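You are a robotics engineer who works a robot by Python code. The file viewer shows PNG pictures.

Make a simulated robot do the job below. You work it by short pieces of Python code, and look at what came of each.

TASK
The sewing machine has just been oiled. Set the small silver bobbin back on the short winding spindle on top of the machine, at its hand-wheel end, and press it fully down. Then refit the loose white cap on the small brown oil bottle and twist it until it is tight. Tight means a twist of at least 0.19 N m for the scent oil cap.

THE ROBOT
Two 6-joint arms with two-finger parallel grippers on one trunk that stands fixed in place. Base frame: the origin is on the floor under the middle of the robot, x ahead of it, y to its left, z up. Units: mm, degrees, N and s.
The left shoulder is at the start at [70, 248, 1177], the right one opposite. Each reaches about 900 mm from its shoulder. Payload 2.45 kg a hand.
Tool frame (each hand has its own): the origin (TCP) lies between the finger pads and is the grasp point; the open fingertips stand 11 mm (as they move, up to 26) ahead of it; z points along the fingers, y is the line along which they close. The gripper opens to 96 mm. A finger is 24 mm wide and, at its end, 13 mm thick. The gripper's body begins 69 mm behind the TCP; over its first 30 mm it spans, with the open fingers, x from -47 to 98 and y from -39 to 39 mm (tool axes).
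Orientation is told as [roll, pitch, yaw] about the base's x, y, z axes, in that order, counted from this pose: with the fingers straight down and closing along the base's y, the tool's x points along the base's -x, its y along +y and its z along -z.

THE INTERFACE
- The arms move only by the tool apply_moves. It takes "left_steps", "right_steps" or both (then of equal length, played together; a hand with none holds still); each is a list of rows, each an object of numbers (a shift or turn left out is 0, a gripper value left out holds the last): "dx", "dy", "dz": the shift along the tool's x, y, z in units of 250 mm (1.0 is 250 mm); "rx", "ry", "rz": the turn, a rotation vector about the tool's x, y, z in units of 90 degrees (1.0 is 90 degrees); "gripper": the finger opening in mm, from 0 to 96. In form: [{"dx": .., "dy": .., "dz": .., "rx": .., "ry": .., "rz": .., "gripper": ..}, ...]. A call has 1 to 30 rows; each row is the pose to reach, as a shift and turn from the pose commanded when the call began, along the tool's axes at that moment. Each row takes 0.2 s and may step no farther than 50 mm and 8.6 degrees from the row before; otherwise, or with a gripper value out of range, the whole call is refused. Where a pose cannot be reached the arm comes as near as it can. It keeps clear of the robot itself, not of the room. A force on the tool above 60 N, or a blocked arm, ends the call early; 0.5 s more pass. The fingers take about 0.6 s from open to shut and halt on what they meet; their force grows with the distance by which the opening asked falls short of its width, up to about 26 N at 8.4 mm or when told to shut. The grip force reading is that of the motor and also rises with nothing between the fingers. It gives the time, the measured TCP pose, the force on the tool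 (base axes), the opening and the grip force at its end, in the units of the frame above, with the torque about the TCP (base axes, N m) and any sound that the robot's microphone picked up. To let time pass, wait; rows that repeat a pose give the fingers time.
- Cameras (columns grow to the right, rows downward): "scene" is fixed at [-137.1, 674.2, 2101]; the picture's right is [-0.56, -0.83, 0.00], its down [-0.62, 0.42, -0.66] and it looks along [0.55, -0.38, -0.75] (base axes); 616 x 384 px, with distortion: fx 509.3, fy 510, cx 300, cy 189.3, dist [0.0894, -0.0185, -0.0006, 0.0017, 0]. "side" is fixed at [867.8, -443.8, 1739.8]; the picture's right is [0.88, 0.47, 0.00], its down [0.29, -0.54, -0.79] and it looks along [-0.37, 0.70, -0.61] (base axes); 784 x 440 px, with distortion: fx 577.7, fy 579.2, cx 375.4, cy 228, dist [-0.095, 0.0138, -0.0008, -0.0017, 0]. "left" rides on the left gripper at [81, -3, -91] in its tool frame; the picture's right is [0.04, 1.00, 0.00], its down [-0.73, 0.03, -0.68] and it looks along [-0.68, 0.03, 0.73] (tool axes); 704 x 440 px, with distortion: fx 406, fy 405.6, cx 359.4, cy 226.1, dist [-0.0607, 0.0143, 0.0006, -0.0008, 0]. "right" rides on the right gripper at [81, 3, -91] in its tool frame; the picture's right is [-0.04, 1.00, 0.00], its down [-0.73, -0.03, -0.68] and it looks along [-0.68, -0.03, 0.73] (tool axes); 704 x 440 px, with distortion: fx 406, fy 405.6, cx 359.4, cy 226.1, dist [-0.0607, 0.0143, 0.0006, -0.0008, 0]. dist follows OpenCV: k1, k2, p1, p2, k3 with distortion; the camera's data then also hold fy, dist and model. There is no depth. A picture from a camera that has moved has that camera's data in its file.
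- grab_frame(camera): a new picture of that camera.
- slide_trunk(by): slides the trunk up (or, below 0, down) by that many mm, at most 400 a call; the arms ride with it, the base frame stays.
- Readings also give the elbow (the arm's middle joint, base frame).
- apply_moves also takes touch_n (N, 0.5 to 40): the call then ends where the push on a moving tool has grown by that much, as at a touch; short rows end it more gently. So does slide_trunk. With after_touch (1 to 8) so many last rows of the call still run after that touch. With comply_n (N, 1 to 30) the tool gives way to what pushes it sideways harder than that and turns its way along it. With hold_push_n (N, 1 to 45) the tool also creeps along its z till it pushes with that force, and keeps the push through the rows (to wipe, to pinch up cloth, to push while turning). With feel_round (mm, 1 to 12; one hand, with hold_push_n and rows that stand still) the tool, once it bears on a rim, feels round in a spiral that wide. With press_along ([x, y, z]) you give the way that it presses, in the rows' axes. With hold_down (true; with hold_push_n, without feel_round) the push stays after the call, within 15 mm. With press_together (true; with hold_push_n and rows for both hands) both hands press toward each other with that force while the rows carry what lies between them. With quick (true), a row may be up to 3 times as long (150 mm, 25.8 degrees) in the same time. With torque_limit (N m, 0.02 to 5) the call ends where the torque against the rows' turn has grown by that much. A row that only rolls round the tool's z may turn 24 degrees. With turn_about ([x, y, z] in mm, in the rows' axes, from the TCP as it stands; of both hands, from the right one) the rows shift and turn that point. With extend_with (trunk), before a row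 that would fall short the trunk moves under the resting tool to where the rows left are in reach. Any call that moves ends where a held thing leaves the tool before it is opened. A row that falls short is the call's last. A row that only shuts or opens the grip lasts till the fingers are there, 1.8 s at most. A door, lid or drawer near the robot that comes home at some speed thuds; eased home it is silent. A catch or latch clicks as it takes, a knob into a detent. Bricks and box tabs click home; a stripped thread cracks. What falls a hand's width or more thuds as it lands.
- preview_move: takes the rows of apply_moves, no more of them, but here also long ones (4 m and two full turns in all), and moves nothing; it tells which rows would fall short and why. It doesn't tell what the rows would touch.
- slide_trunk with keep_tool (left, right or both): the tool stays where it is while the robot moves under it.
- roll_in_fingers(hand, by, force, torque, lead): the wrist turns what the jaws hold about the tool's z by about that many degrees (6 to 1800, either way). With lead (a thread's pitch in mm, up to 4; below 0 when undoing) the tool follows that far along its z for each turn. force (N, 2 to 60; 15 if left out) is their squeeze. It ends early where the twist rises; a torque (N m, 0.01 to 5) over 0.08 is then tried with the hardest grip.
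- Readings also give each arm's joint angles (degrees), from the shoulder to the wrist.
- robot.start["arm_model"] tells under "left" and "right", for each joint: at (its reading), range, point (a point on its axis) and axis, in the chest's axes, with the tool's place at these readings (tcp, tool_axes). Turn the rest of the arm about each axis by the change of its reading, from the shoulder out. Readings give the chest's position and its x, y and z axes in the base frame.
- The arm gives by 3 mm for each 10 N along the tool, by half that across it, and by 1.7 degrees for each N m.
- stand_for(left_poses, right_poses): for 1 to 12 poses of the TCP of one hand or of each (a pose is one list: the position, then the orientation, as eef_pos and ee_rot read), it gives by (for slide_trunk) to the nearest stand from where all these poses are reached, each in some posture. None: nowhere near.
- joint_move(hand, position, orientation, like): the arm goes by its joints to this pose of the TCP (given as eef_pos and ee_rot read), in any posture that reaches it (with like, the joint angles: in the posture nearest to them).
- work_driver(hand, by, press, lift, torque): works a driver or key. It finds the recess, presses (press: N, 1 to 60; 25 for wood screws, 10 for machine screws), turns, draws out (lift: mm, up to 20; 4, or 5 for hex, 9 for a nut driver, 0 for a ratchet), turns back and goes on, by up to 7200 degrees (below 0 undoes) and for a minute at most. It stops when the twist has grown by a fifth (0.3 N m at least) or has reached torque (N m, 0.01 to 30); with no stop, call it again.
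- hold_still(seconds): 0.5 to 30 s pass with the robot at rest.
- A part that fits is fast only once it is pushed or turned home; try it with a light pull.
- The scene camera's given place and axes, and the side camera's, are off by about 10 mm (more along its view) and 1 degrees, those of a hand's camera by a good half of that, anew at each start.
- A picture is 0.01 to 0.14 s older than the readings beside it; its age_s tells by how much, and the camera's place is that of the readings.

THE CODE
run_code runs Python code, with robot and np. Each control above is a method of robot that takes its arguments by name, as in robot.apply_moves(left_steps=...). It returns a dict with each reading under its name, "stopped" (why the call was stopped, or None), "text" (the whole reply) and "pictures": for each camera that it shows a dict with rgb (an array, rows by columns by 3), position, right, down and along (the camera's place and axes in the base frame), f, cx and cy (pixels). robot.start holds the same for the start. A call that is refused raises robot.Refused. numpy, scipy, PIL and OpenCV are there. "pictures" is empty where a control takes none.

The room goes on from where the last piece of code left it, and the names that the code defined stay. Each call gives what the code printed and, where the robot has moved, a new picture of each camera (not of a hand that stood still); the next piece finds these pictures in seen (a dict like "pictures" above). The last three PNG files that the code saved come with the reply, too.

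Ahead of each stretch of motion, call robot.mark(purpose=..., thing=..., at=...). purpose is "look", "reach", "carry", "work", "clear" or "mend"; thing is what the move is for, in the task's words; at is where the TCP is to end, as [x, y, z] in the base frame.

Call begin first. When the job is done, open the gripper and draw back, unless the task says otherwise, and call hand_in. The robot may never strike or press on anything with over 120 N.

Request:
begin()

```text
The code runs in /workdir/runs/start0.
t: 0.0
left_eef_pos: [565.0, 248.7, 1320.9]
left_ee_rot: [0.0, 0.2, 0.0]
left_contact_force: [0.5, 0.4, -0.3]
left_moment: [-0.02, -0.01, 0.02]
left_width: 95.9
left_finger_force: 0.0
left_joint angles: [156.8, 0.0, 0.0, 69.0, 0.0, -87.7, 0.0]
left_elbow: [247.2, 246.3, 1510.2]
right_eef_pos: [563.3, -248.2, 1324.4]
right_ee_rot: [0.0, 0.1, 0.0]
right_contact_force: [-0.5, -0.3, -0.2]
right_moment: [0.01, 0.02, 0.0]
right_width: 96.1
right_finger_force: 0.1
right_joint angles: [156.8, 0.0, 0.0, 68.5, 0.0, -88.2, 0.0]
right_elbow: [245.7, -245.9, 1508.1]
trunk travel left (down, up): [-661.0, 179.0]
chest position: [4.5, -0.1, 1176.8]
chest axes: [[1.0, 0.0, -0.0036], [0.0, 1.0, 0.0], [0.0036, 0.0, 1.0]]
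at 0 s; pictures: scene, right, left, side
```

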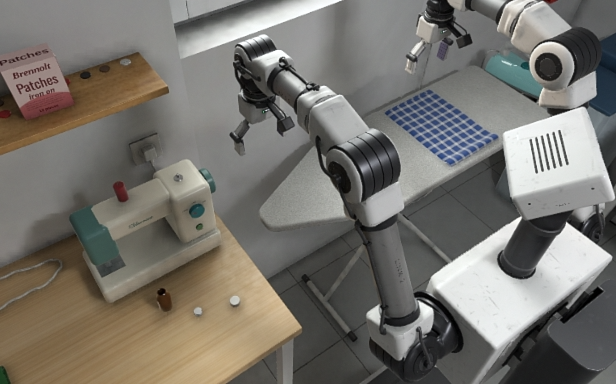

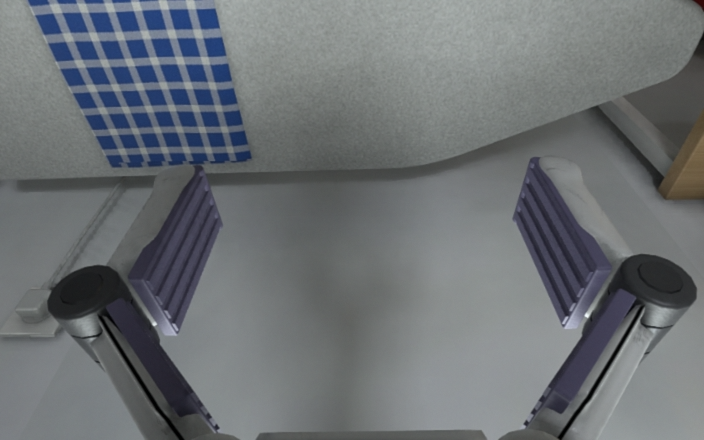

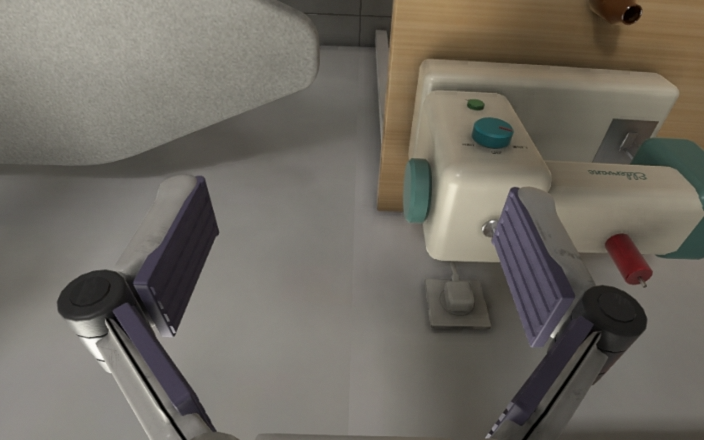

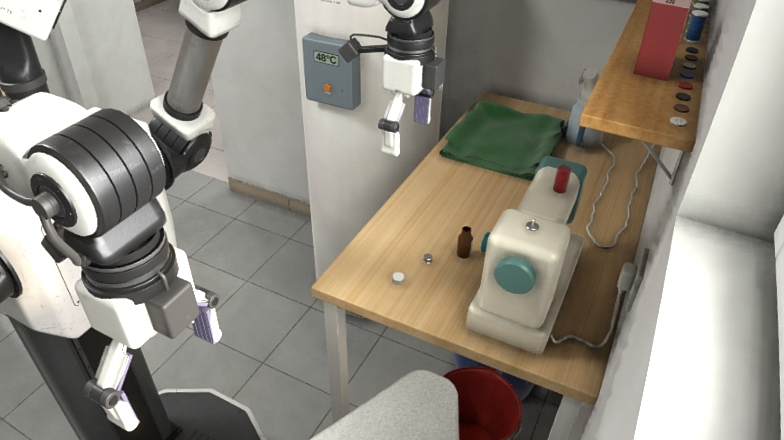

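```python
import cv2, os, json
from PIL import Image
S=robot.start
print(S.keys())
P=S['pictures']
for k,v in P.items():
    print(k,{a:(b if a!='rgb' else b.shape) for a,b in v.items()})
print(S['arm_model'])
def crop(p,box,sc,name):
    im=Image.fromarray(p['rgb'] if isinstance(p,dict) else p).crop(box)
    im=im.resize((im.width*sc,im.height*sc),Image.BICUBIC); im.save(name)
crop(P['scene'],(130,150,270,330),6,'a.png')
crop(P['side'],(370,190,580,320),6,'b.png')
crop(P['left'],(400,0,704,300),3,'c.png')
```

```text
dict_keys(['stopped', 'text', 't', 'left_eef_pos', 'left_ee_rot', 'left_contact_force', 'left_moment', 'left_width', 'left_finger_force', 'left_joint angles', 'left_elbow', 'right_eef_pos', 'right_ee_rot', 'right_contact_force', 'right_moment', 'right_width', 'right_finger_force', 'right_joint angles', 'right_elbow', 'trunk travel left (down, up)', 'chest position', 'chest axes', 'pictures', 'arm_model'])
scene {'position': array([-137.1,  674.2, 2101. ]), 'right': array([-0.565 , -0.8251,  0.    ]), 'down': array([-0.6168,  0.4223, -0.6643]), 'along': array([ 0.5481, -0.3753, -0.7475]), 'f': 509.3, 'cx': 300.0, 'cy': 189.3, 'fy': 510.0, 'dist': array([ 0.0894, -0.0185, -0.0006,  0.0017,  0.    ]), 'model': 'radial', 'age_s': 0.051, 'rgb': (384, 616, 3)}
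right {'position': array([ 482.4, -245.1, 1414. ]), 'right': array([ 0.0411,  0.9992, -0.0011]), 'down': array([ 0.734 , -0.0295,  0.6784]), 'along': array([ 0.6779, -0.0286, -0.7346]), 'f': 406.0, 'cx': 359.4, 'cy': 226.1, 'fy': 405.6, 'dist': array([-0.0607,  0.0143,  0.0006, -0.0008,  0.    ]), 'model': 'radial', 'age_s': 0.043, 'rgb': (440, 704, 3)}
left {'position': array([ 482.8,  244. , 1412.2]), 'right': array([-4.080e-02,  9.992e-01, -7.000e-04]), 'down': array([0.7345, 0.0305, 0.6779]), 'along': array([ 0.6774,  0.0272, -0.7351]), 'f': 406.0, 'cx': 359.4, 'cy': 226.1, 'fy': 405.6, 'dist': array([-0.0607,  0.0143,  0.0006, -0.0008,  0.    ]), 'model': 'radial', 'age_s': 0.052, 'rgb': (440, 704, 3)}
side {'position': array([ 867.8, -443.8, 1739.8]), 'right': array([0.8836, 0.4683, 0.    ]), 'down': array([ 0.2851, -0.538 , -0.7933]), 'along': array([-0.3715,  0.7009, -0.6089]), 'f': 577.7, 'cx': 375.4, 'cy': 228.0, 'fy': 579.2, 'dist': array([-0.095 ,  0.0138, -0.0008, -0.0017,  0.    ]), 'model': 'radial', 'age_s': 0.028, 'rgb': (440, 784, 3)}
{'left': {'at': [156.85, 0.01, 0.0, 68.97, 0.0, -87.73, 0.0], 'range': [[-66.0, 170.0], [-23.0, 147.0], [0.0, 0.0], [2.0, 144.0], [-164.0, 164.0], [-115.0, 115.0], [-172.0, 172.0]], 'point': [[65.7, 175.9, 0.5], [65.7, 248.2, 0.5], [109.7, 248.2, 104.3], [240.7, 248.2, 334.5], [341.3, 248.2, 362.1], [552.8, 248.2, 355.1], [553.2, 248.2, 300.1]], 'axis': [[0.0, -1.0, 0.0], [-0.9209, 0.0, 0.3898], [0.0, 0.0, 0.0], [0.0, 1.0, -0.0001], [-0.9994, 0.0, 0.0333], [0.0, -1.0, 0.0], [-0.0064, 0.0, 1.0]], 'slides': [False, False, False, False, False, False, False], 'tcp': [554.1, 248.2, 148.5], 'tool_axes': [[-1.0, 0.0, -0.0064], [0.0, 1.0, 0.0], [0.0064, 0.0, -1.0]]}, 'right': {'at': [156.82, 0.0, 0.0, 68.48, -0.01, -88.19, 0.0], 'range':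 [[-66.0, 170.0], [-23.0, 147.0], [0.0, 0.0], [2.0, 144.0], [-164.0, 164.0], [-115.0, 115.0], [-172.0, 172.0]], 'point': [[65.7, -175.9, 0.5], [65.7, -248.3, 0.5], [109.7, -248.3, 104.3], [240.9, -248.3, 334.4], [341.2, -248.3, 362.8], [552.8, -248.3, 357.5], [553.1, -248.3, 302.5]], 'axis': [[0.0, -1.0, 0.0], [0.9207, 0.0, -0.3903], [0.0, 0.0, 0.0], [0.0, 1.0, 0.0001], [0.9997, 0.0, -0.0253], [0.0, -1.0, 0.0], [0.0063, 0.0, -1.0]], 'slides': [False, False, False, False, False, False, False], 'tcp': [554.1, -248.3, 150.9], 'tool_axes': [[-1.0, 0.0, -0.0063], [0.0, 1.0, 0.0], [0.0063, 0.0, -1.0]]}}
at 0 s; pictures: a.png, b.png, c.png
```

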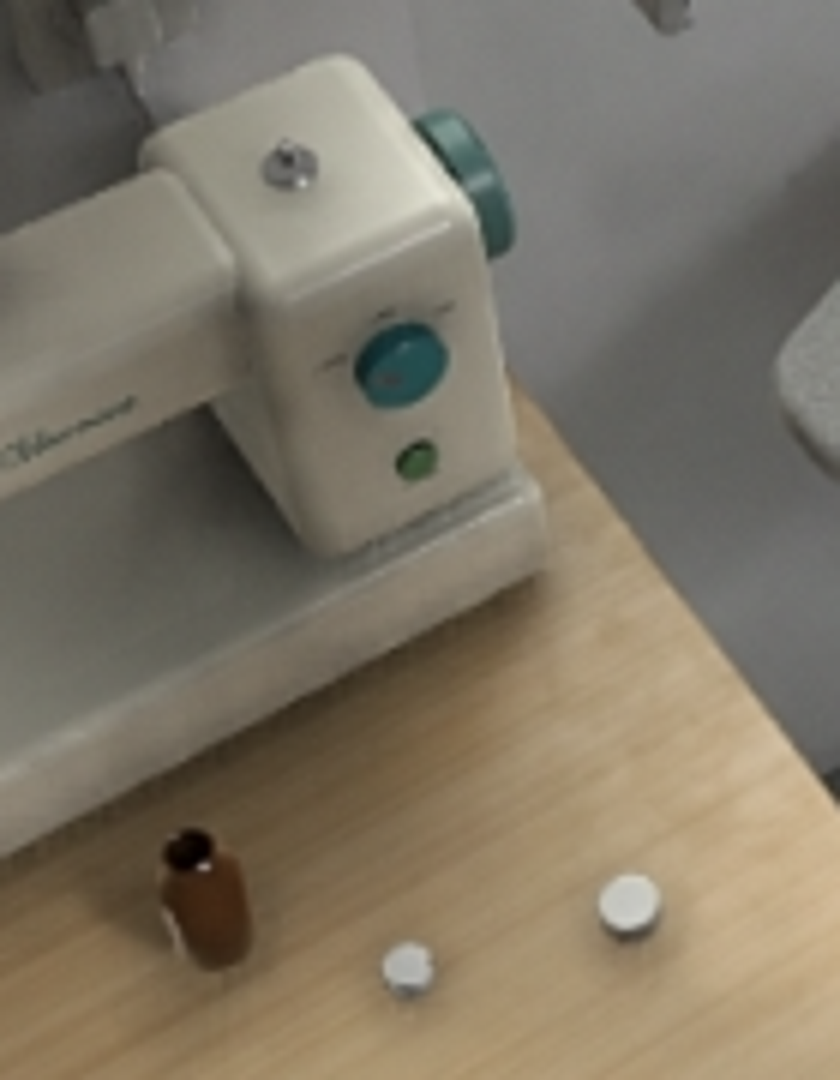

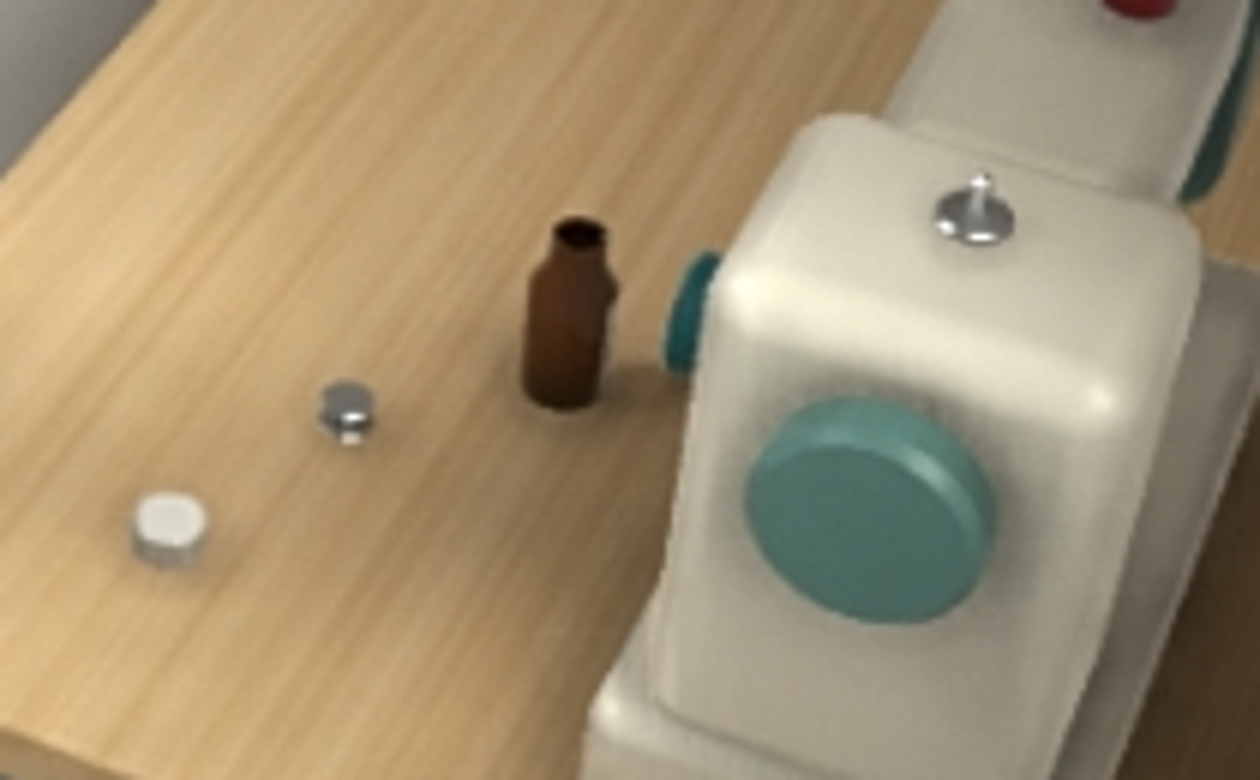

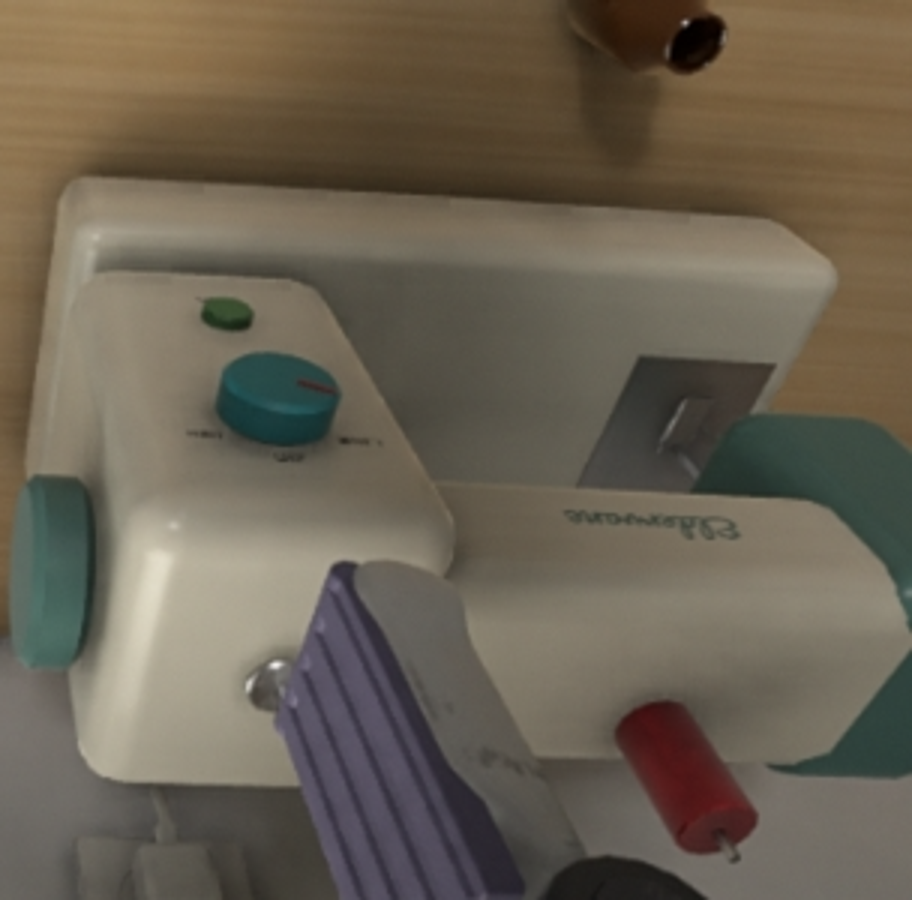

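```python
from scipy.spatial.transform import Rotation as Rot
from scipy.optimize import least_squares
np.set_printoptions(precision=2,suppress=True,linewidth=160)
def K(p): return np.array([[p['f'],0,p['cx']],[0,p.get('fy',p['f']),p['cy']],[0,0,1.]])
def Rc(p):
    M=np.array([p['right'],p['down'],p['along']]).T
    u,s,vt=np.linalg.svd(M); return u@vt
def ray(p,uv):
    n=cv2.undistortPointsIter(np.array([[uv]],float),K(p),np.array(p['dist'],float),None,None,(3,100,1e-10))[0,0]
    d=Rc(p)@np.array([n[0],n[1],1.]); return np.array(p['position'],float),d/np.linalg.norm(d)
def proj(p,X):
    X=np.atleast_2d(np.array(X,float)); c=(X-p['position'])@Rc(p)
    uv,_=cv2.projectPoints(c,np.zeros(3),np.zeros(3),K(p),np.array(p['dist'],float)); return uv[:,0,:]
def tri(obs):
    A=np.zeros((3,3));b=np.zeros(3);rs=[]
    for p,uv in obs:
        o,d=ray(p,uv);M=np.eye(3)-np.outer(d,d);A+=M;b+=M@o;rs.append((o,M))
    X=np.linalg.solve(A,b);return X,[round(float(np.linalg.norm(M@(X-o))),1) for o,M in rs]
def onz(p,uv,z):
    o,d=ray(p,uv);return o+d*(z-o[2])/d[2]
sc=lambda x,y:(130+x/6-.5,150+y/6-.5)
sd=lambda x,y:(370+x/6-.5,190+y/6-.5)
lf=lambda x,y:(400+x/3-.5,y/3-.5)
print('cap',tri([(P['scene'],sc(630,902)),(P['side'],sd(170,516))]))
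print('bob',tri([(P['scene'],sc(408,965)),(P['side'],sd(347,399))]))
print('bottle',tri([(P['scene'],sc(188,849)),(P['side'],sd(580,233))]))
print('bottle',tri([(P['scene'],sc(188,849)),(P['side'],sd(580,233)),(P['left'],lf(697,43))]))
print('spindle base',tri([(P['scene'],sc(291,165)),(P['side'],sd(974,214))]))
print('spindle base',tri([(P['scene'],sc(291,165)),(P['side'],sd(974,214)),(P['left'],lf(274,686))]))
print('spindle top',tri([(P['scene'],sc(285,145)),(P['side'],sd(982,178))]))
print('table corner',tri([(P['scene'],(301,329)),(P['side'],(312,288))]))
print('shelf corner',tri([(P['scene'],(168,87)),(P['side'],(580,116))]))
print('shelf corner back',tri([(P['scene'],(139,53)),(P['side'],(694,142))]))
print('spool',tri([(P['scene'],(118,185)),(P['side'],(563,169)),(P['left'],lf(716,826))]))
Image.fromarray(P['scene']['rgb']).resize((1232,768),Image.BICUBIC).save('a.png')
Image.fromarray(P['side']['rgb']).resize((1568,880),Image.BICUBIC).save('b.png')
```

```text
cap (array([494.56, 418.8 , 902.68]), [27.1, 27.1])
bob (array([522.84, 512.18, 900.48]), [27.0, 27.0])
bottle (array([586.58, 572.31, 963.05]), [26.4, 26.4])
bottle (array([588.86, 562.21, 954.69]), [34.6, 21.6, 20.6])
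spindle base (array([ 751.51,  416.44, 1136.83]), [25.9, 25.9])
spindle base (array([ 753.41,  403.99, 1129.96]), [35.3, 19.9, 21.8])
spindle top (array([ 751.36,  417.04, 1149.62]), [25.7, 25.7])
table corner (array([340.29, 313.38, 881.63]), [26.4, 26.4])
shelf corner (array([ 790.49,  380.57, 1375.9 ]), [22.2, 22.2])
shelf corner back (array([ 949.86,  383.83, 1375.34]), [21.4, 21.4])
spool (array([ 770.02,  548.14, 1171.  ]), [32.5, 22.5, 21.0])
at 0 s; pictures: a.png, b.png
```

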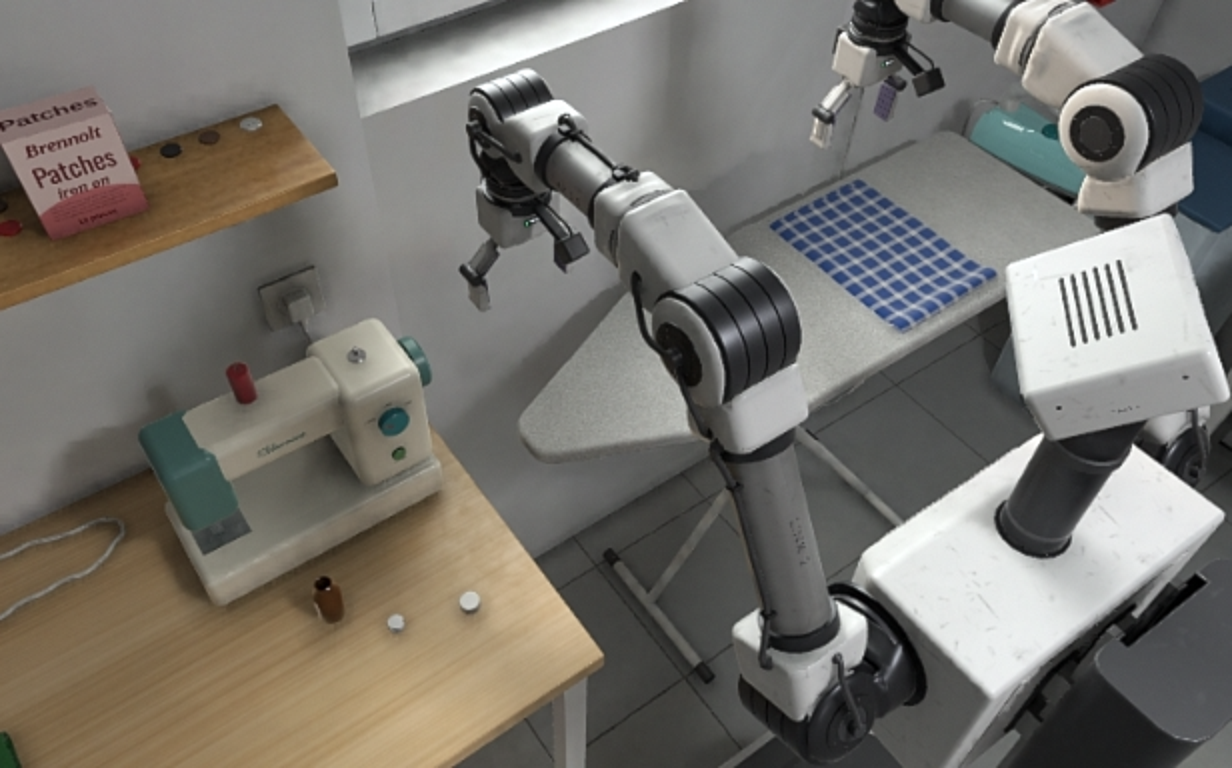

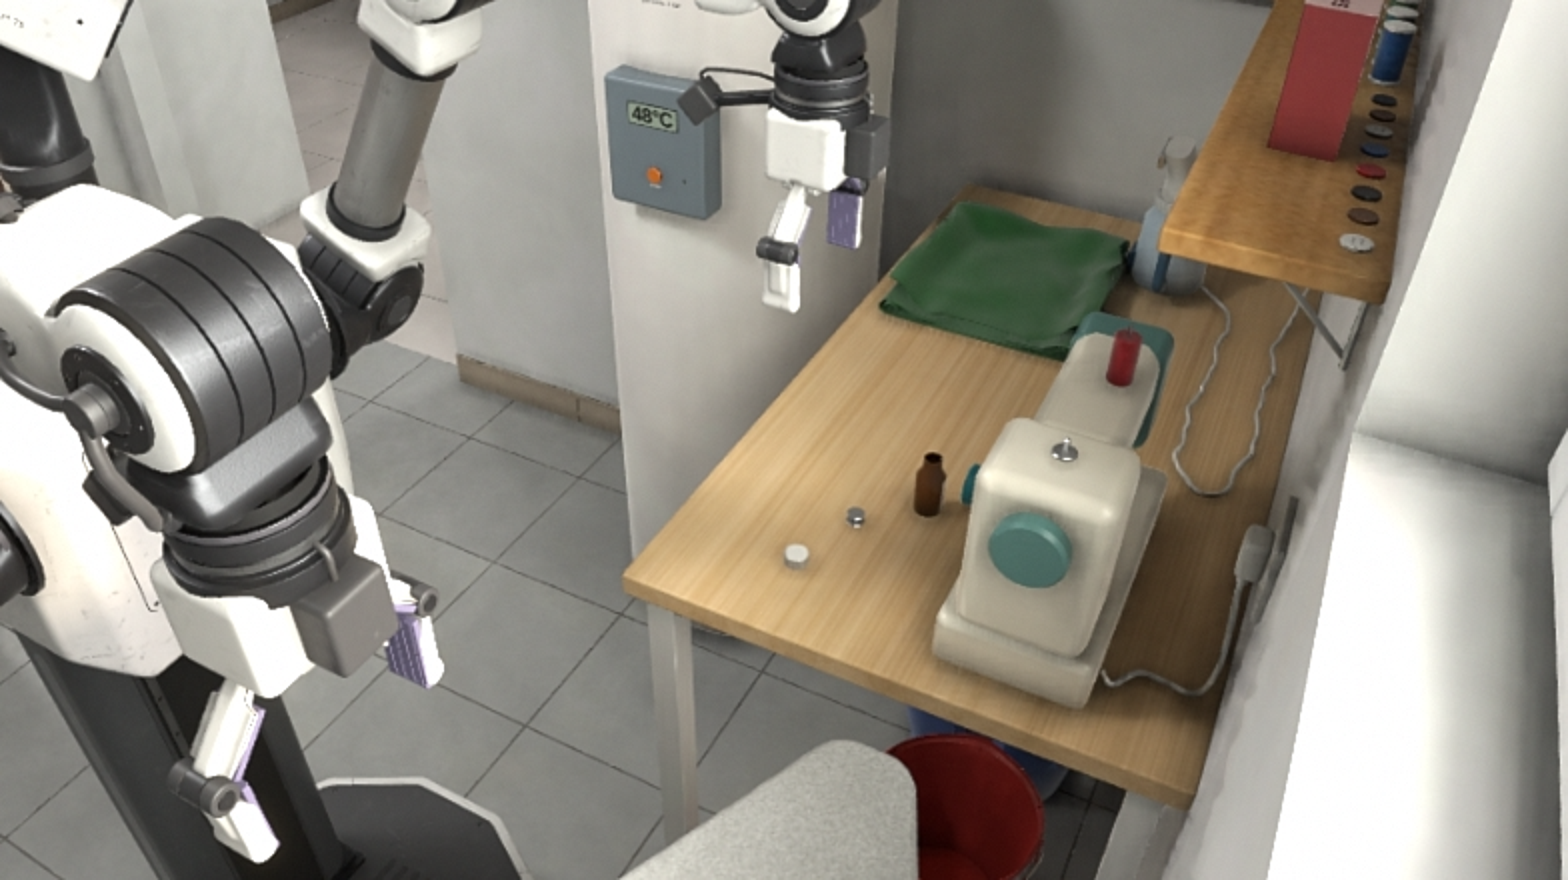

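```python
from PIL import ImageDraw
R0=np.diag([-1.,1,-1])
def Rt(rpy): return Rot.from_euler('xyz',rpy,degrees=True).as_matrix()@R0
def rpy_of(R): return Rot.from_matrix(R@R0.T).as_euler('xyz',degrees=True)
def pose(r,h): return np.array(r[h+'_eef_pos'],float),Rt(r[h+'_ee_rot'])
def avg(cam,n=6):
    ps=[robot.grab_frame(camera=cam)['pictures'][cam] for i in range(n)]
    p=dict(ps[-1]);p['rgb']=np.mean([q['rgb'].astype(float) for q in ps],0).round().astype(np.uint8);return p
def zoom(p,box,s,pts=(),gain=1.0,grid=10):
    a=p['rgb'] if isinstance(p,dict) else p
    if gain!=1: a=(255*(a/255.)**(1/gain)).astype(np.uint8)
    im=Image.fromarray(a).crop(box);im=im.resize((im.width*s,im.height*s),Image.BICUBIC);d=ImageDraw.Draw(im)
    f=lambda u,v:((u-box[0]+.5)*s,(v-box[1]+.5)*s)
    for u in range(-(-box[0]//grid)*grid,box[2],grid):
        x=f(u,0)[0];d.line([x,0,x,6],fill='yellow');d.text((x+2,6),str(u),fill='yellow')
    for v in range(-(-box[1]//grid)*grid,box[3],grid):
        y=f(0,v)[1];d.line([0,y,6,y],fill='yellow');d.text((8,y-5),str(v),fill='yellow')
    for u,v in pts:
        x,y=f(u,v);d.ellipse([x-1.5,y-1.5,x+1.5,y+1.5],fill='red')
    return im
def tile(ims,name):
    W=sum(i.width for i in ims);H=max(i.height for i in ims);o=Image.new('RGB',(W,H));x=0
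    for i in ims:o.paste(i,(x,0));x+=i.width
    o.save(name)
A0={c:avg(c) for c in ['scene','side','left','right']}
def tips(r,h):
    p,R=pose(r,h);return np.array([p+R@np.array([x,s*y,11]) for s in(-1,1) for y in (48,61) for x in(-12,12)])
tl,tr=tips(S,'left'),tips(S,'right')
tile([zoom(A0['scene'],(215,105,305,170),8,proj(A0['scene'],tl)),zoom(A0['scene'],(395,25,475,90),8,proj(A0['scene'],tr))],'a.png')
tile([zoom(A0['side'],(365,85,445,175),8,proj(A0['side'],tl)),zoom(A0['side'],(85,290,235,440),5,proj(A0['side'],tr))],'b.png')
tile([zoom(A0['left'],(110,160,240,350),5,proj(A0['left'],tl),1.5),zoom(A0['left'],(470,170,600,360),5,proj(A0['left'],tl),1.5)],'c.png')
print(robot.grab_frame(camera='left')['text'])
```

```text
taken
at 0 s; pictures: a.png, b.png, c.png
```

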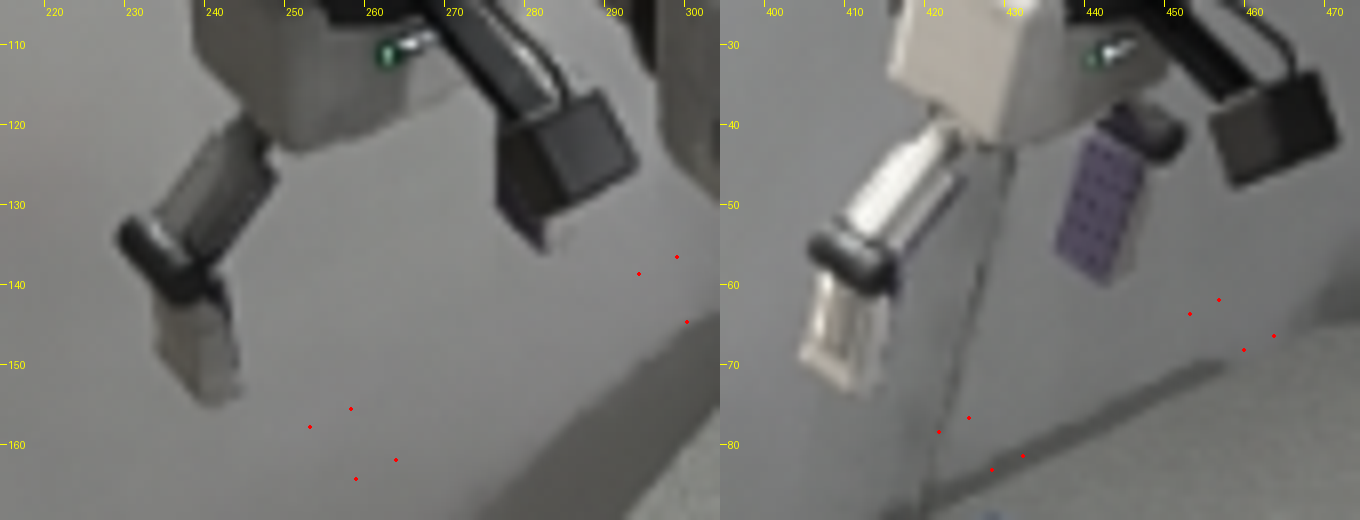

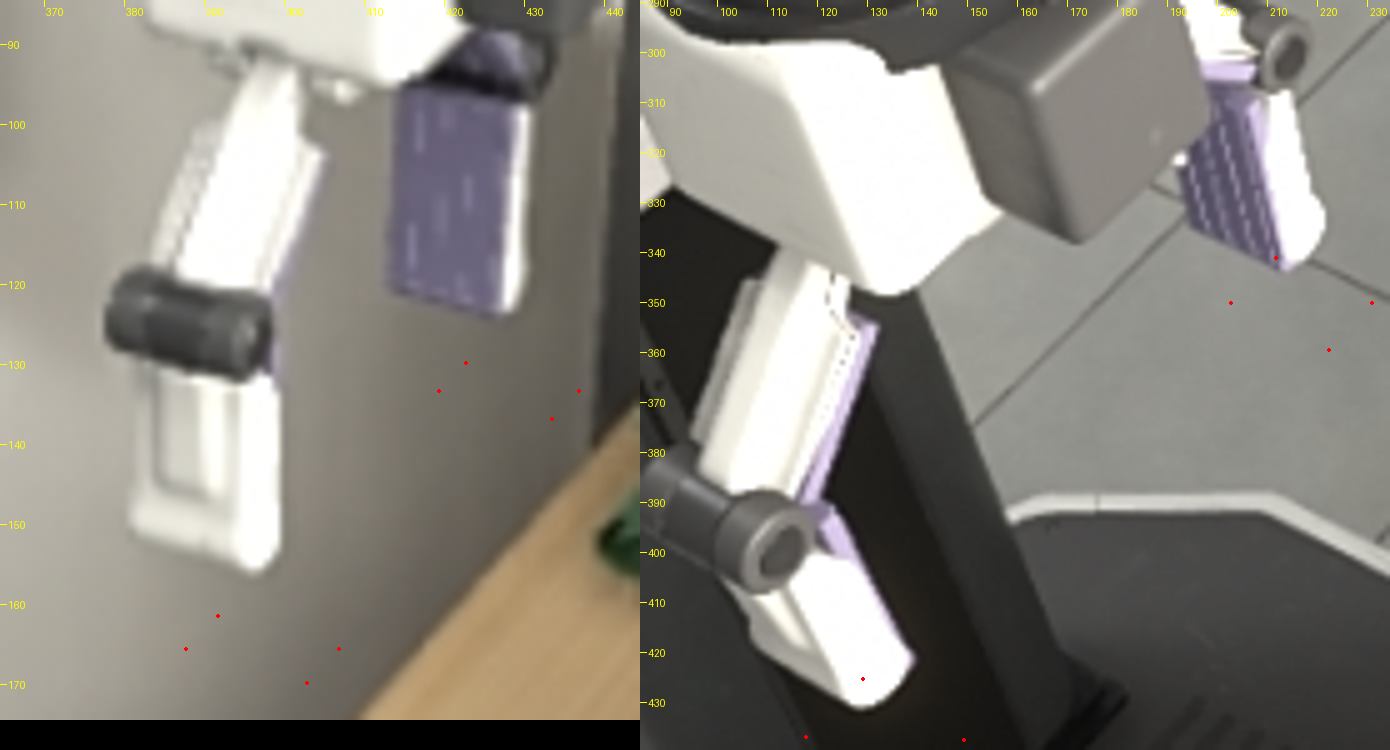

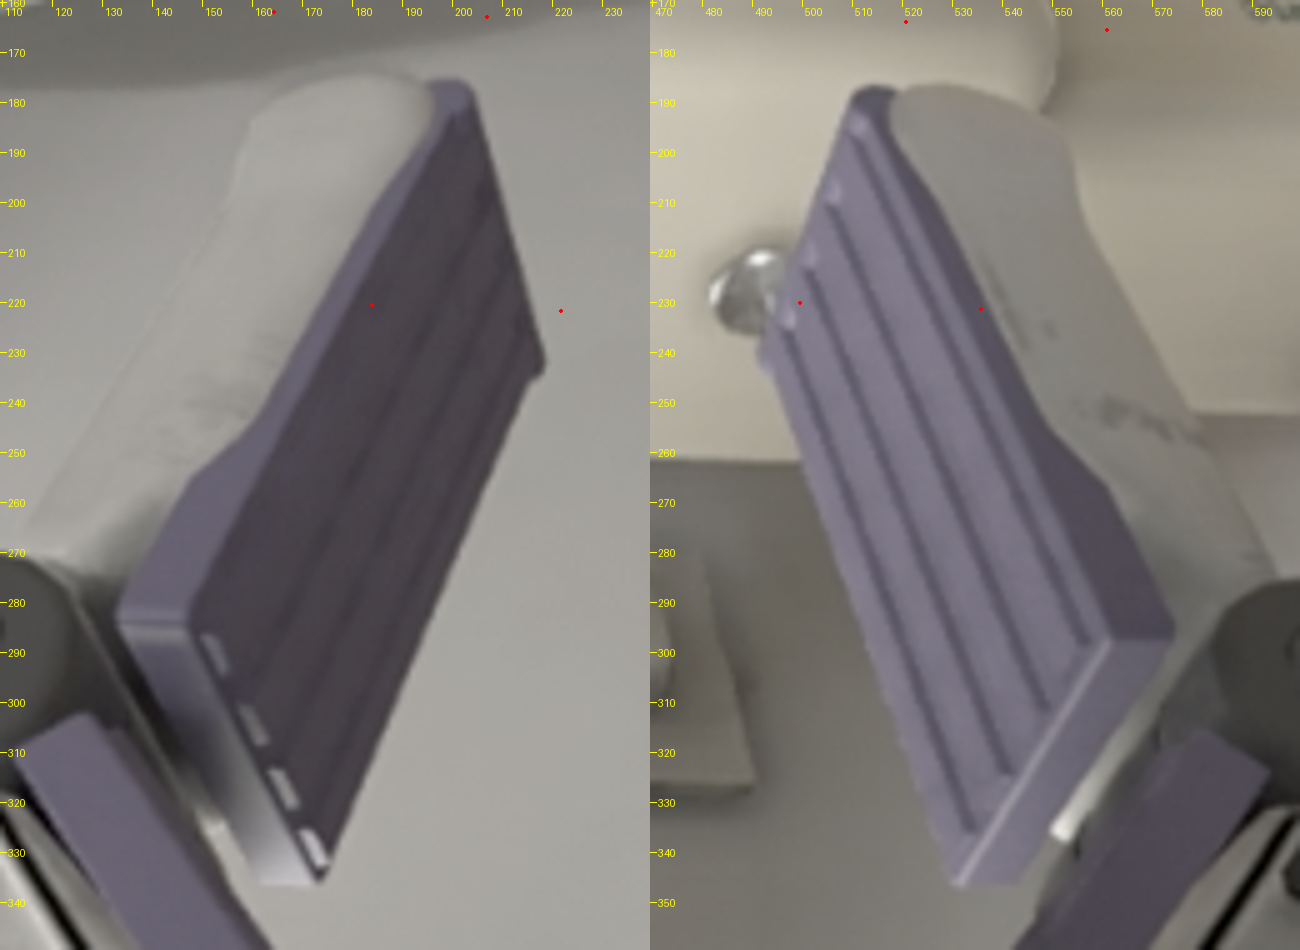

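```python
def adj(p,c):
    q=dict(p);R=Rc(p);R2=R@Rot.from_rotvec(np.radians(c[3:])).as_matrix()
    q['position']=np.array(p['position'])+R@c[:3];q['right'],q['down'],q['along']=R2.T;return q
def T(h,v,r=S): p,R=pose(r,h);return p+R@np.array(v,float)
known=[('scene',T('left',(0,54.5,11)),(239.3,151.7)),('scene',T('right',(-12,-48,11)),(436.3,55.5)),('scene',T('right',(12,-48,11)),(442.5,60.3)),('scene',T('right',(-12,61,10)),(404.3,69)),('scene',T('right',(12,61,10)),(411,74)),
('side',T('left',(12,48,11)),(413,121)),('side',T('left',(-12,48,11)),(427,124.5)),('side',T('left',(12,-61,9)),(381,151.5)),('side',T('left',(-12,-61,9)),(396,156)),('side',T('right',(12,48,11)),(194,334.5)),('side',T('right',(-12,48,11)),(213.5,344)),('side',T('right',(-12,-48,11)),(139.5,421.5)),
('left',T('left',(12,-48,11)),(203.5,175.5)),('left',T('left',(-12,-48,11)),(219,233)),('left',T('left',(12,48,11)),(510.5,186.5)),('left',T('left',(-12,48,11)),(490.5,241))]
feat={'cap':[('scene',sc(630,902)),('side',sd(170,516))],'bob':[('scene',sc(408,965)),('side',sd(347,399))],
'mouth':[('scene',sc(188,849)),('side',sd(580,233)),('left',lf(697,43))],
'sbase':[('scene',sc(291,165)),('side',sd(974,214)),('left',(492,228.5))],
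'stop':[('scene',sc(285,145)),('side',sd(982,178))],
'tcorner':[('scene',(301.5,329)),('side',(311.5,288))],'shelf':[('scene',(168,87)),('side',(580,116))],'shelfb':[('scene',(138,52)),('side',(694,142))],
'spool':[('scene',(118,184.5)),('side',(563.5,168)),('left',lf(716,826))],
'green':[('scene',sc(418,461)),('left',lf(227,310))],'knob':[('scene',sc(406,369)),('left',lf(280,382))],
'botbase':[('scene',sc(221,941)),('side',sd(562,385))]}
cams=['scene','side','left'];names=list(feat)
X0=np.array([tri([(A0[c],uv) for c,uv in feat[n]])[0] for n in names])
def res(x):
    C={c:adj(A0[c],x[6*i:6*i+6]) for i,c in enumerate(cams)};X=x[18:].reshape(-1,3);r=[]
    for c,Y,uv in known:r+=list((proj(C[c],Y)[0]-uv)/(2 if c=='left' else .8))
    for n,Y in zip(names,X):
        for c,uv in feat[n]:r+=list((proj(C[c],Y)[0]-uv)/.6)
    r+=list(x[:18]/np.array([10,10,15,1,1,1]*2+[5,5,8,.6,.6,.6]));return np.array(r)
o=least_squares(res,np.r_[np.zeros(18),X0.ravel()]);print(o.cost,o.x[:18].reshape(3,6))
CC={c:o.x[6*i:6*i+6] for i,c in enumerate(cams)}
sdv=np.sqrt(np.diag(np.linalg.inv(o.jac.T@o.jac)))[18:].reshape(-1,3)
F=dict(zip(names,o.x[18:].reshape(-1,3)))
for n,s in zip(names,sdv):print(n,F[n],s)
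```

```text
7.324037617202732 [[ 7.96  3.99 13.85 -0.71  1.66  0.03]
 [ 6.25  8.56  0.68 -0.65  0.24  0.03]
 [ 2.96 -3.67 -2.82  0.   -0.33 -0.04]]
cap [489.74 397.89 874.07] [3.01 2.16 3.75]
bob [519.75 490.49 871.4 ] [3.07 2.45 3.88]
mouth [585.6  549.24 935.09] [2.63 2.62 3.33]
sbase [ 750.27  389.19 1113.65] [1.67 1.57 1.96]
stop [ 750.05  389.95 1126.12] [1.67 2.13 2.17]
tcorner [330.76 294.67 852.6 ] [3.15 1.94 4.29]
shelf [ 791.7   350.39 1353.87] [1.17 1.98 1.94]
shelfb [ 949.04  350.59 1355.31] [1.28 2.31 2.8 ]
spool [ 765.05  529.76 1158.42] [1.57 2.2  2.06]
green [681.76 385.36 975.26] [2.98 1.94 4.45]
knob [ 671.28  384.94 1050.55] [2.48 1.77 3.61]
botbase [584.7  549.94 858.75] [3.16 2.79 3.99]
at 0 s; pictures: none, as the robot has not moved
```

```python
last=S
def rows_for(h,wps,r=None,vmax=42,wmax=7.5,nmin=3,ease=True):
    """wps: list of (pos,R,grip); smooth path through them, rows relative to the present pose"""
    r=r or last;p0,Rr=pose(r,h);g0=GR[h]
    ps=[p0];Rs=[Rr];gs=[g0]
    for p,R,g in wps:
        ps.append(ps[-1] if p is None else np.array(p,float));Rs.append(Rs[-1] if R is None else R);gs.append(gs[-1] if g is None else g)
    L=[0]
    for i in range(1,len(ps)):
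        L.append(L[-1]+max(np.linalg.norm(ps[i]-ps[i-1])/vmax,np.degrees(Rot.from_matrix(Rs[i-1].T@Rs[i]).magnitude())/wmax,1e-3))
    L=np.array(L)
    from scipy.interpolate import PchipInterpolator
    from scipy.spatial.transform import Slerp
    fp=PchipInterpolator(L,np.array(ps));fr=Slerp(L,Rot.from_matrix(np.array(Rs)))
    for n in range(max(nmin,int(np.ceil(L[-1]))),31):
        v=np.ones(n)
        if ease:
            k=min(3,n//2)
            for i in range(k):v[i]=v[-1-i]=(i+1)/(k+1)
        s=np.minimum(np.cumsum(v)/v.sum()*L[-1],L[-1])
        Q=fp(s);W=fr(s).as_matrix()
        dq=np.linalg.norm(np.diff(np.vstack([p0,Q]),axis=0),axis=1).max()
        WW=np.concatenate([Rr[None],W]);dw=max(np.degrees(Rot.from_matrix(WW[i].T@WW[i+1]).magnitude()) for i in range(n))
        if dq<=min(49,vmax*1.12) and dw<=min(8.5,wmax*1.12):break
    else: raise ValueError('too long %s %s'%(dq,dw))
    rows=[]
    for q,w,si in zip(Q,W,s):
        d=Rr.T@(q-p0)/250;rv=np.degrees(Rot.from_matrix(Rr.T@w).as_rotvec())/90
        rows.append(dict(dx=float(d[0]),dy=float(d[1]),dz=float(d[2]),rx=float(rv[0]),ry=float(rv[1]),rz=float(rv[2]),gripper=float(np.interp(si,L,gs))))
    if max(gs)==min(gs):
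        for w in rows:w.pop('gripper')
    return rows,gs[-1]
GR={'left':96.,'right':96.}
def show(r,h='left'):
    print('t',r['t'],'stopped',r['stopped'])
    for hh in ([h] if h!='both' else ['left','right']):
        print(hh,*[(k,r[hh+'_'+k]) for k in ['eef_pos','ee_rot','contact_force','moment','width','finger_force','joint angles']])
def go(h,wps,vmax=42,wmax=7.5,nmin=3,ease=True,**kw):
    global last
    rows,g=rows_for(h,wps,vmax=vmax,wmax=wmax,nmin=nmin,ease=ease)
    last=robot.apply_moves(**{h+'_steps':rows},**kw);GR[h]=g;print(last['text']);return last
def prev(h,wps):
    p0,Rr=pose(last,h);rows=[]
    for p,R in wps:
        d=Rr.T@(np.array(p)-p0)/250;rv=np.degrees(Rot.from_matrix(Rr.T@R).as_rotvec())/90
        rows.append(dict(zip(['dx','dy','dz','rx','ry','rz'],map(float,np.r_[d,rv]))))
    o=robot.preview_move(**{h+'_steps':rows});print(o['text']);return o
for t in (0,6,10):
    Rb=Rt([0,-t,0]);print(t,Rb[:,2])
    prev('left',[(np.array([520,490,865])-120*Rb[:,2],Rb),(np.array([520,490,865])-20*Rb[:,2],Rb),((560,440,1170),Rb),((744,389,1180),Rb),((746,389,1135),Rb)])
```

```text
0 [ 0.  0. -1.]
left hand would fall short: row 4, 5 (row 4: the arm is stretched; short by 31.0 mm and 0.0 degrees; the last pose is in reach with the trunk moved by 100.0 mm; with extend_with the robot looks for a place from which the rows are in reach)
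6 [ 0.1   0.   -0.99]
left hand would fall short: row 4 (row 4: the arm is stretched; short by 7.0 mm and 0.0 degrees; another posture of the arm reaches the last pose; with extend_with the robot looks for a place from which the rows are in reach)
10 [ 0.17  0.   -0.98]
every row is in reach
at 0 s; pictures: scene, side
```

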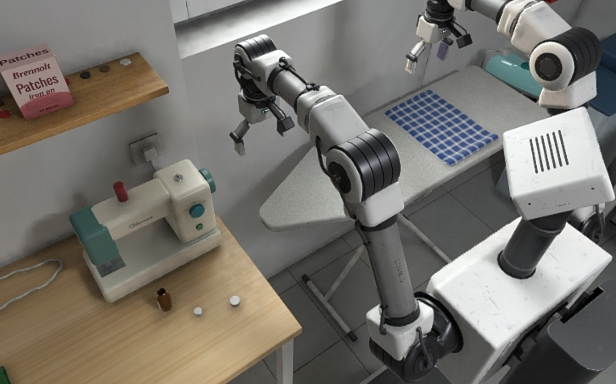

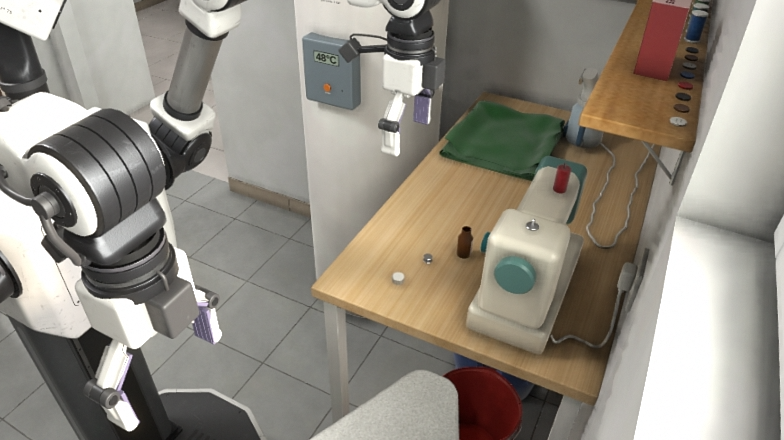

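```python
Rb=Rt([0,-10,0])
hov=np.array([520,490,865])-115*Rb[:,2]
robot.mark(purpose='reach',thing='small silver bobbin',at=hov.tolist())
r=go('left',[(hov,Rb,48)])
V=[dict(r=S,p=A0['left'])]
def snap(h='left',n=6):
    p=avg(h,n);V.append(dict(r=last,p=p,h=h));return p
p=snap()
print(len(V),proj(adj(p,CC['left']),[F['bob'],F['cap'],F['mouth']]))
Image.fromarray(p['rgb']).resize((1408,880),Image.BICUBIC).save('a.png')
```

```text
t: 3.9
left_eef_pos: [498.0, 491.6, 978.0]
left_ee_rot: [0.0, -9.9, 0.1]
left_contact_force: [0.5, 0.1, -0.5]
left_moment: [0.0, 0.0, 0.05]
left_width: 48.0
left_finger_force: 0.1
left_joint angles: [151.0, 51.2, 0.0, 107.7, -65.9, -41.5, 20.9]
left_elbow: [213.0, 541.6, 1368.1]
right_eef_pos: [563.2, -246.7, 1322.8]
right_ee_rot: [-0.1, 0.1, 0.0]
right_contact_force: [-0.1, 0.8, 0.6]
right_moment: [0.0, -0.02, -0.01]
right_width: 96.1
right_finger_force: 0.1
right_joint angles: [156.7, 0.1, 0.0, 68.4, -0.1, -88.2, 0.0]
right_elbow: [247.5, -247.0, 1510.8]
left joints allow a turn about the tool's z of: [190.0, -150.0]
trunk travel left (down, up): [-661.0, 179.0]
chest position: [5.1, 2.3, 1176.2]
chest axes: [[1.0, 0.0, -0.0033], [0.0, 1.0, -0.0013], [0.0033, 0.0013, 1.0]]
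2 [[353.35  86.99]
 [150.71  27.95]
 [455.7  264.19]]
at 4 s; pictures: scene, left, side, a.png
```

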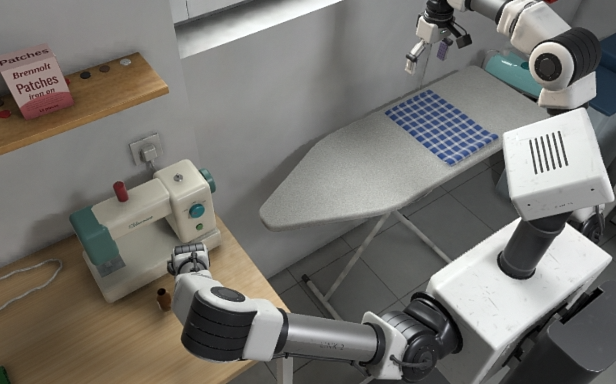

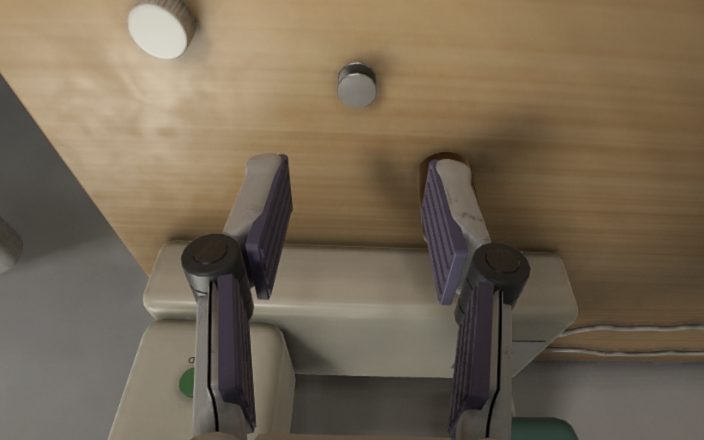

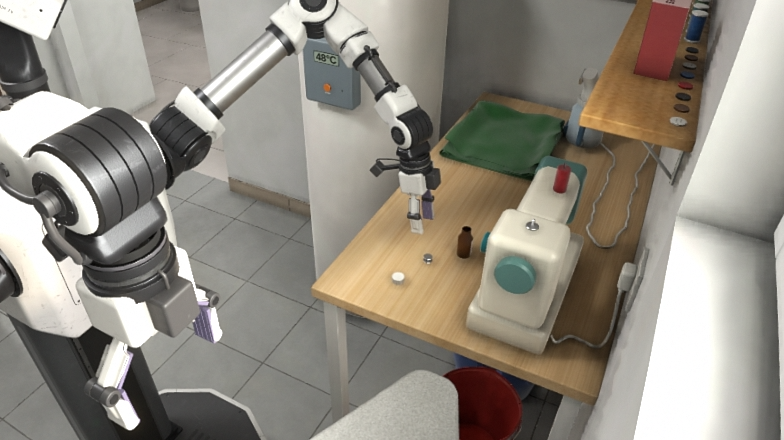

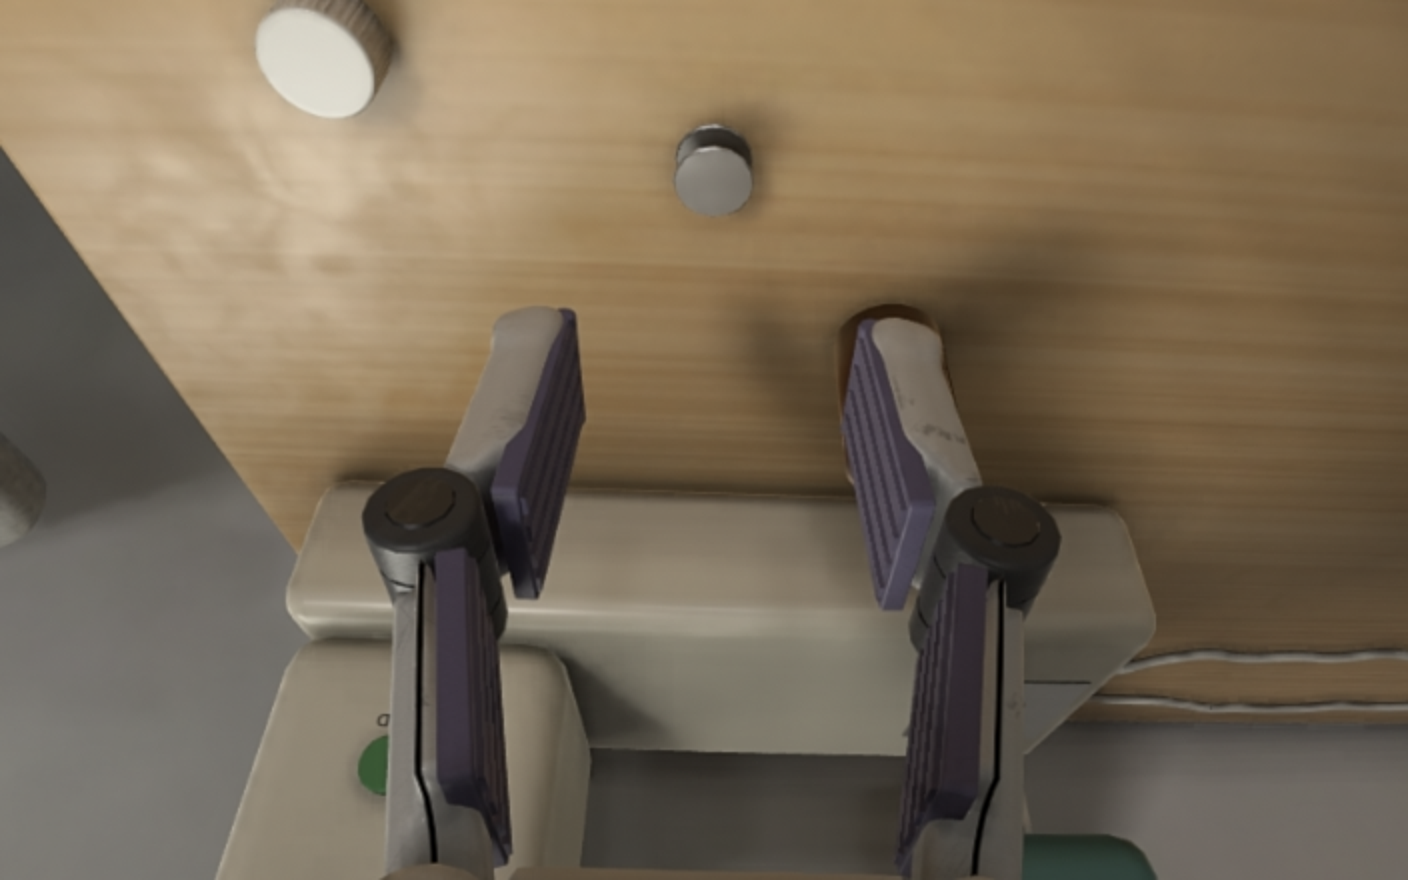

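```python
V[0]['h']='left'
A1={c:avg(c) for c in ['scene','side']};S1=last
tile([zoom(p,(325,50,390,120),10,gain=1.3),zoom(p,(120,0,205,70),9,gain=1.3)],'a.png')
tile([zoom(p,(235,145,305,305),5,gain=1.6),zoom(p,(410,145,480,315),5,gain=1.6),zoom(p,(170,350,210,410),8,gain=1.6)],'b.png')
tile([zoom(A1['side'],(385,185,485,295),8)],'c.png')
for v in V:
    pp,RR=pose(v['r'],'left');print(RR.T@(v['p']['position']-pp),(RR.T@Rc(v['p'])).T.round(4).tolist())
```

```text
[ 82.52  -4.7  -91.01] [[0.0408, 0.9992, 0.0008], [-0.7321, 0.0305, -0.6805], [-0.6799, 0.0272, 0.7328]]
[ 80.14  -2.73 -91.64] [[0.0367, 0.9993, 0.0005], [-0.7334, 0.0273, -0.6792], [-0.6788, 0.0245, 0.7339]]
at 4 s; pictures: a.png, b.png, c.png
```

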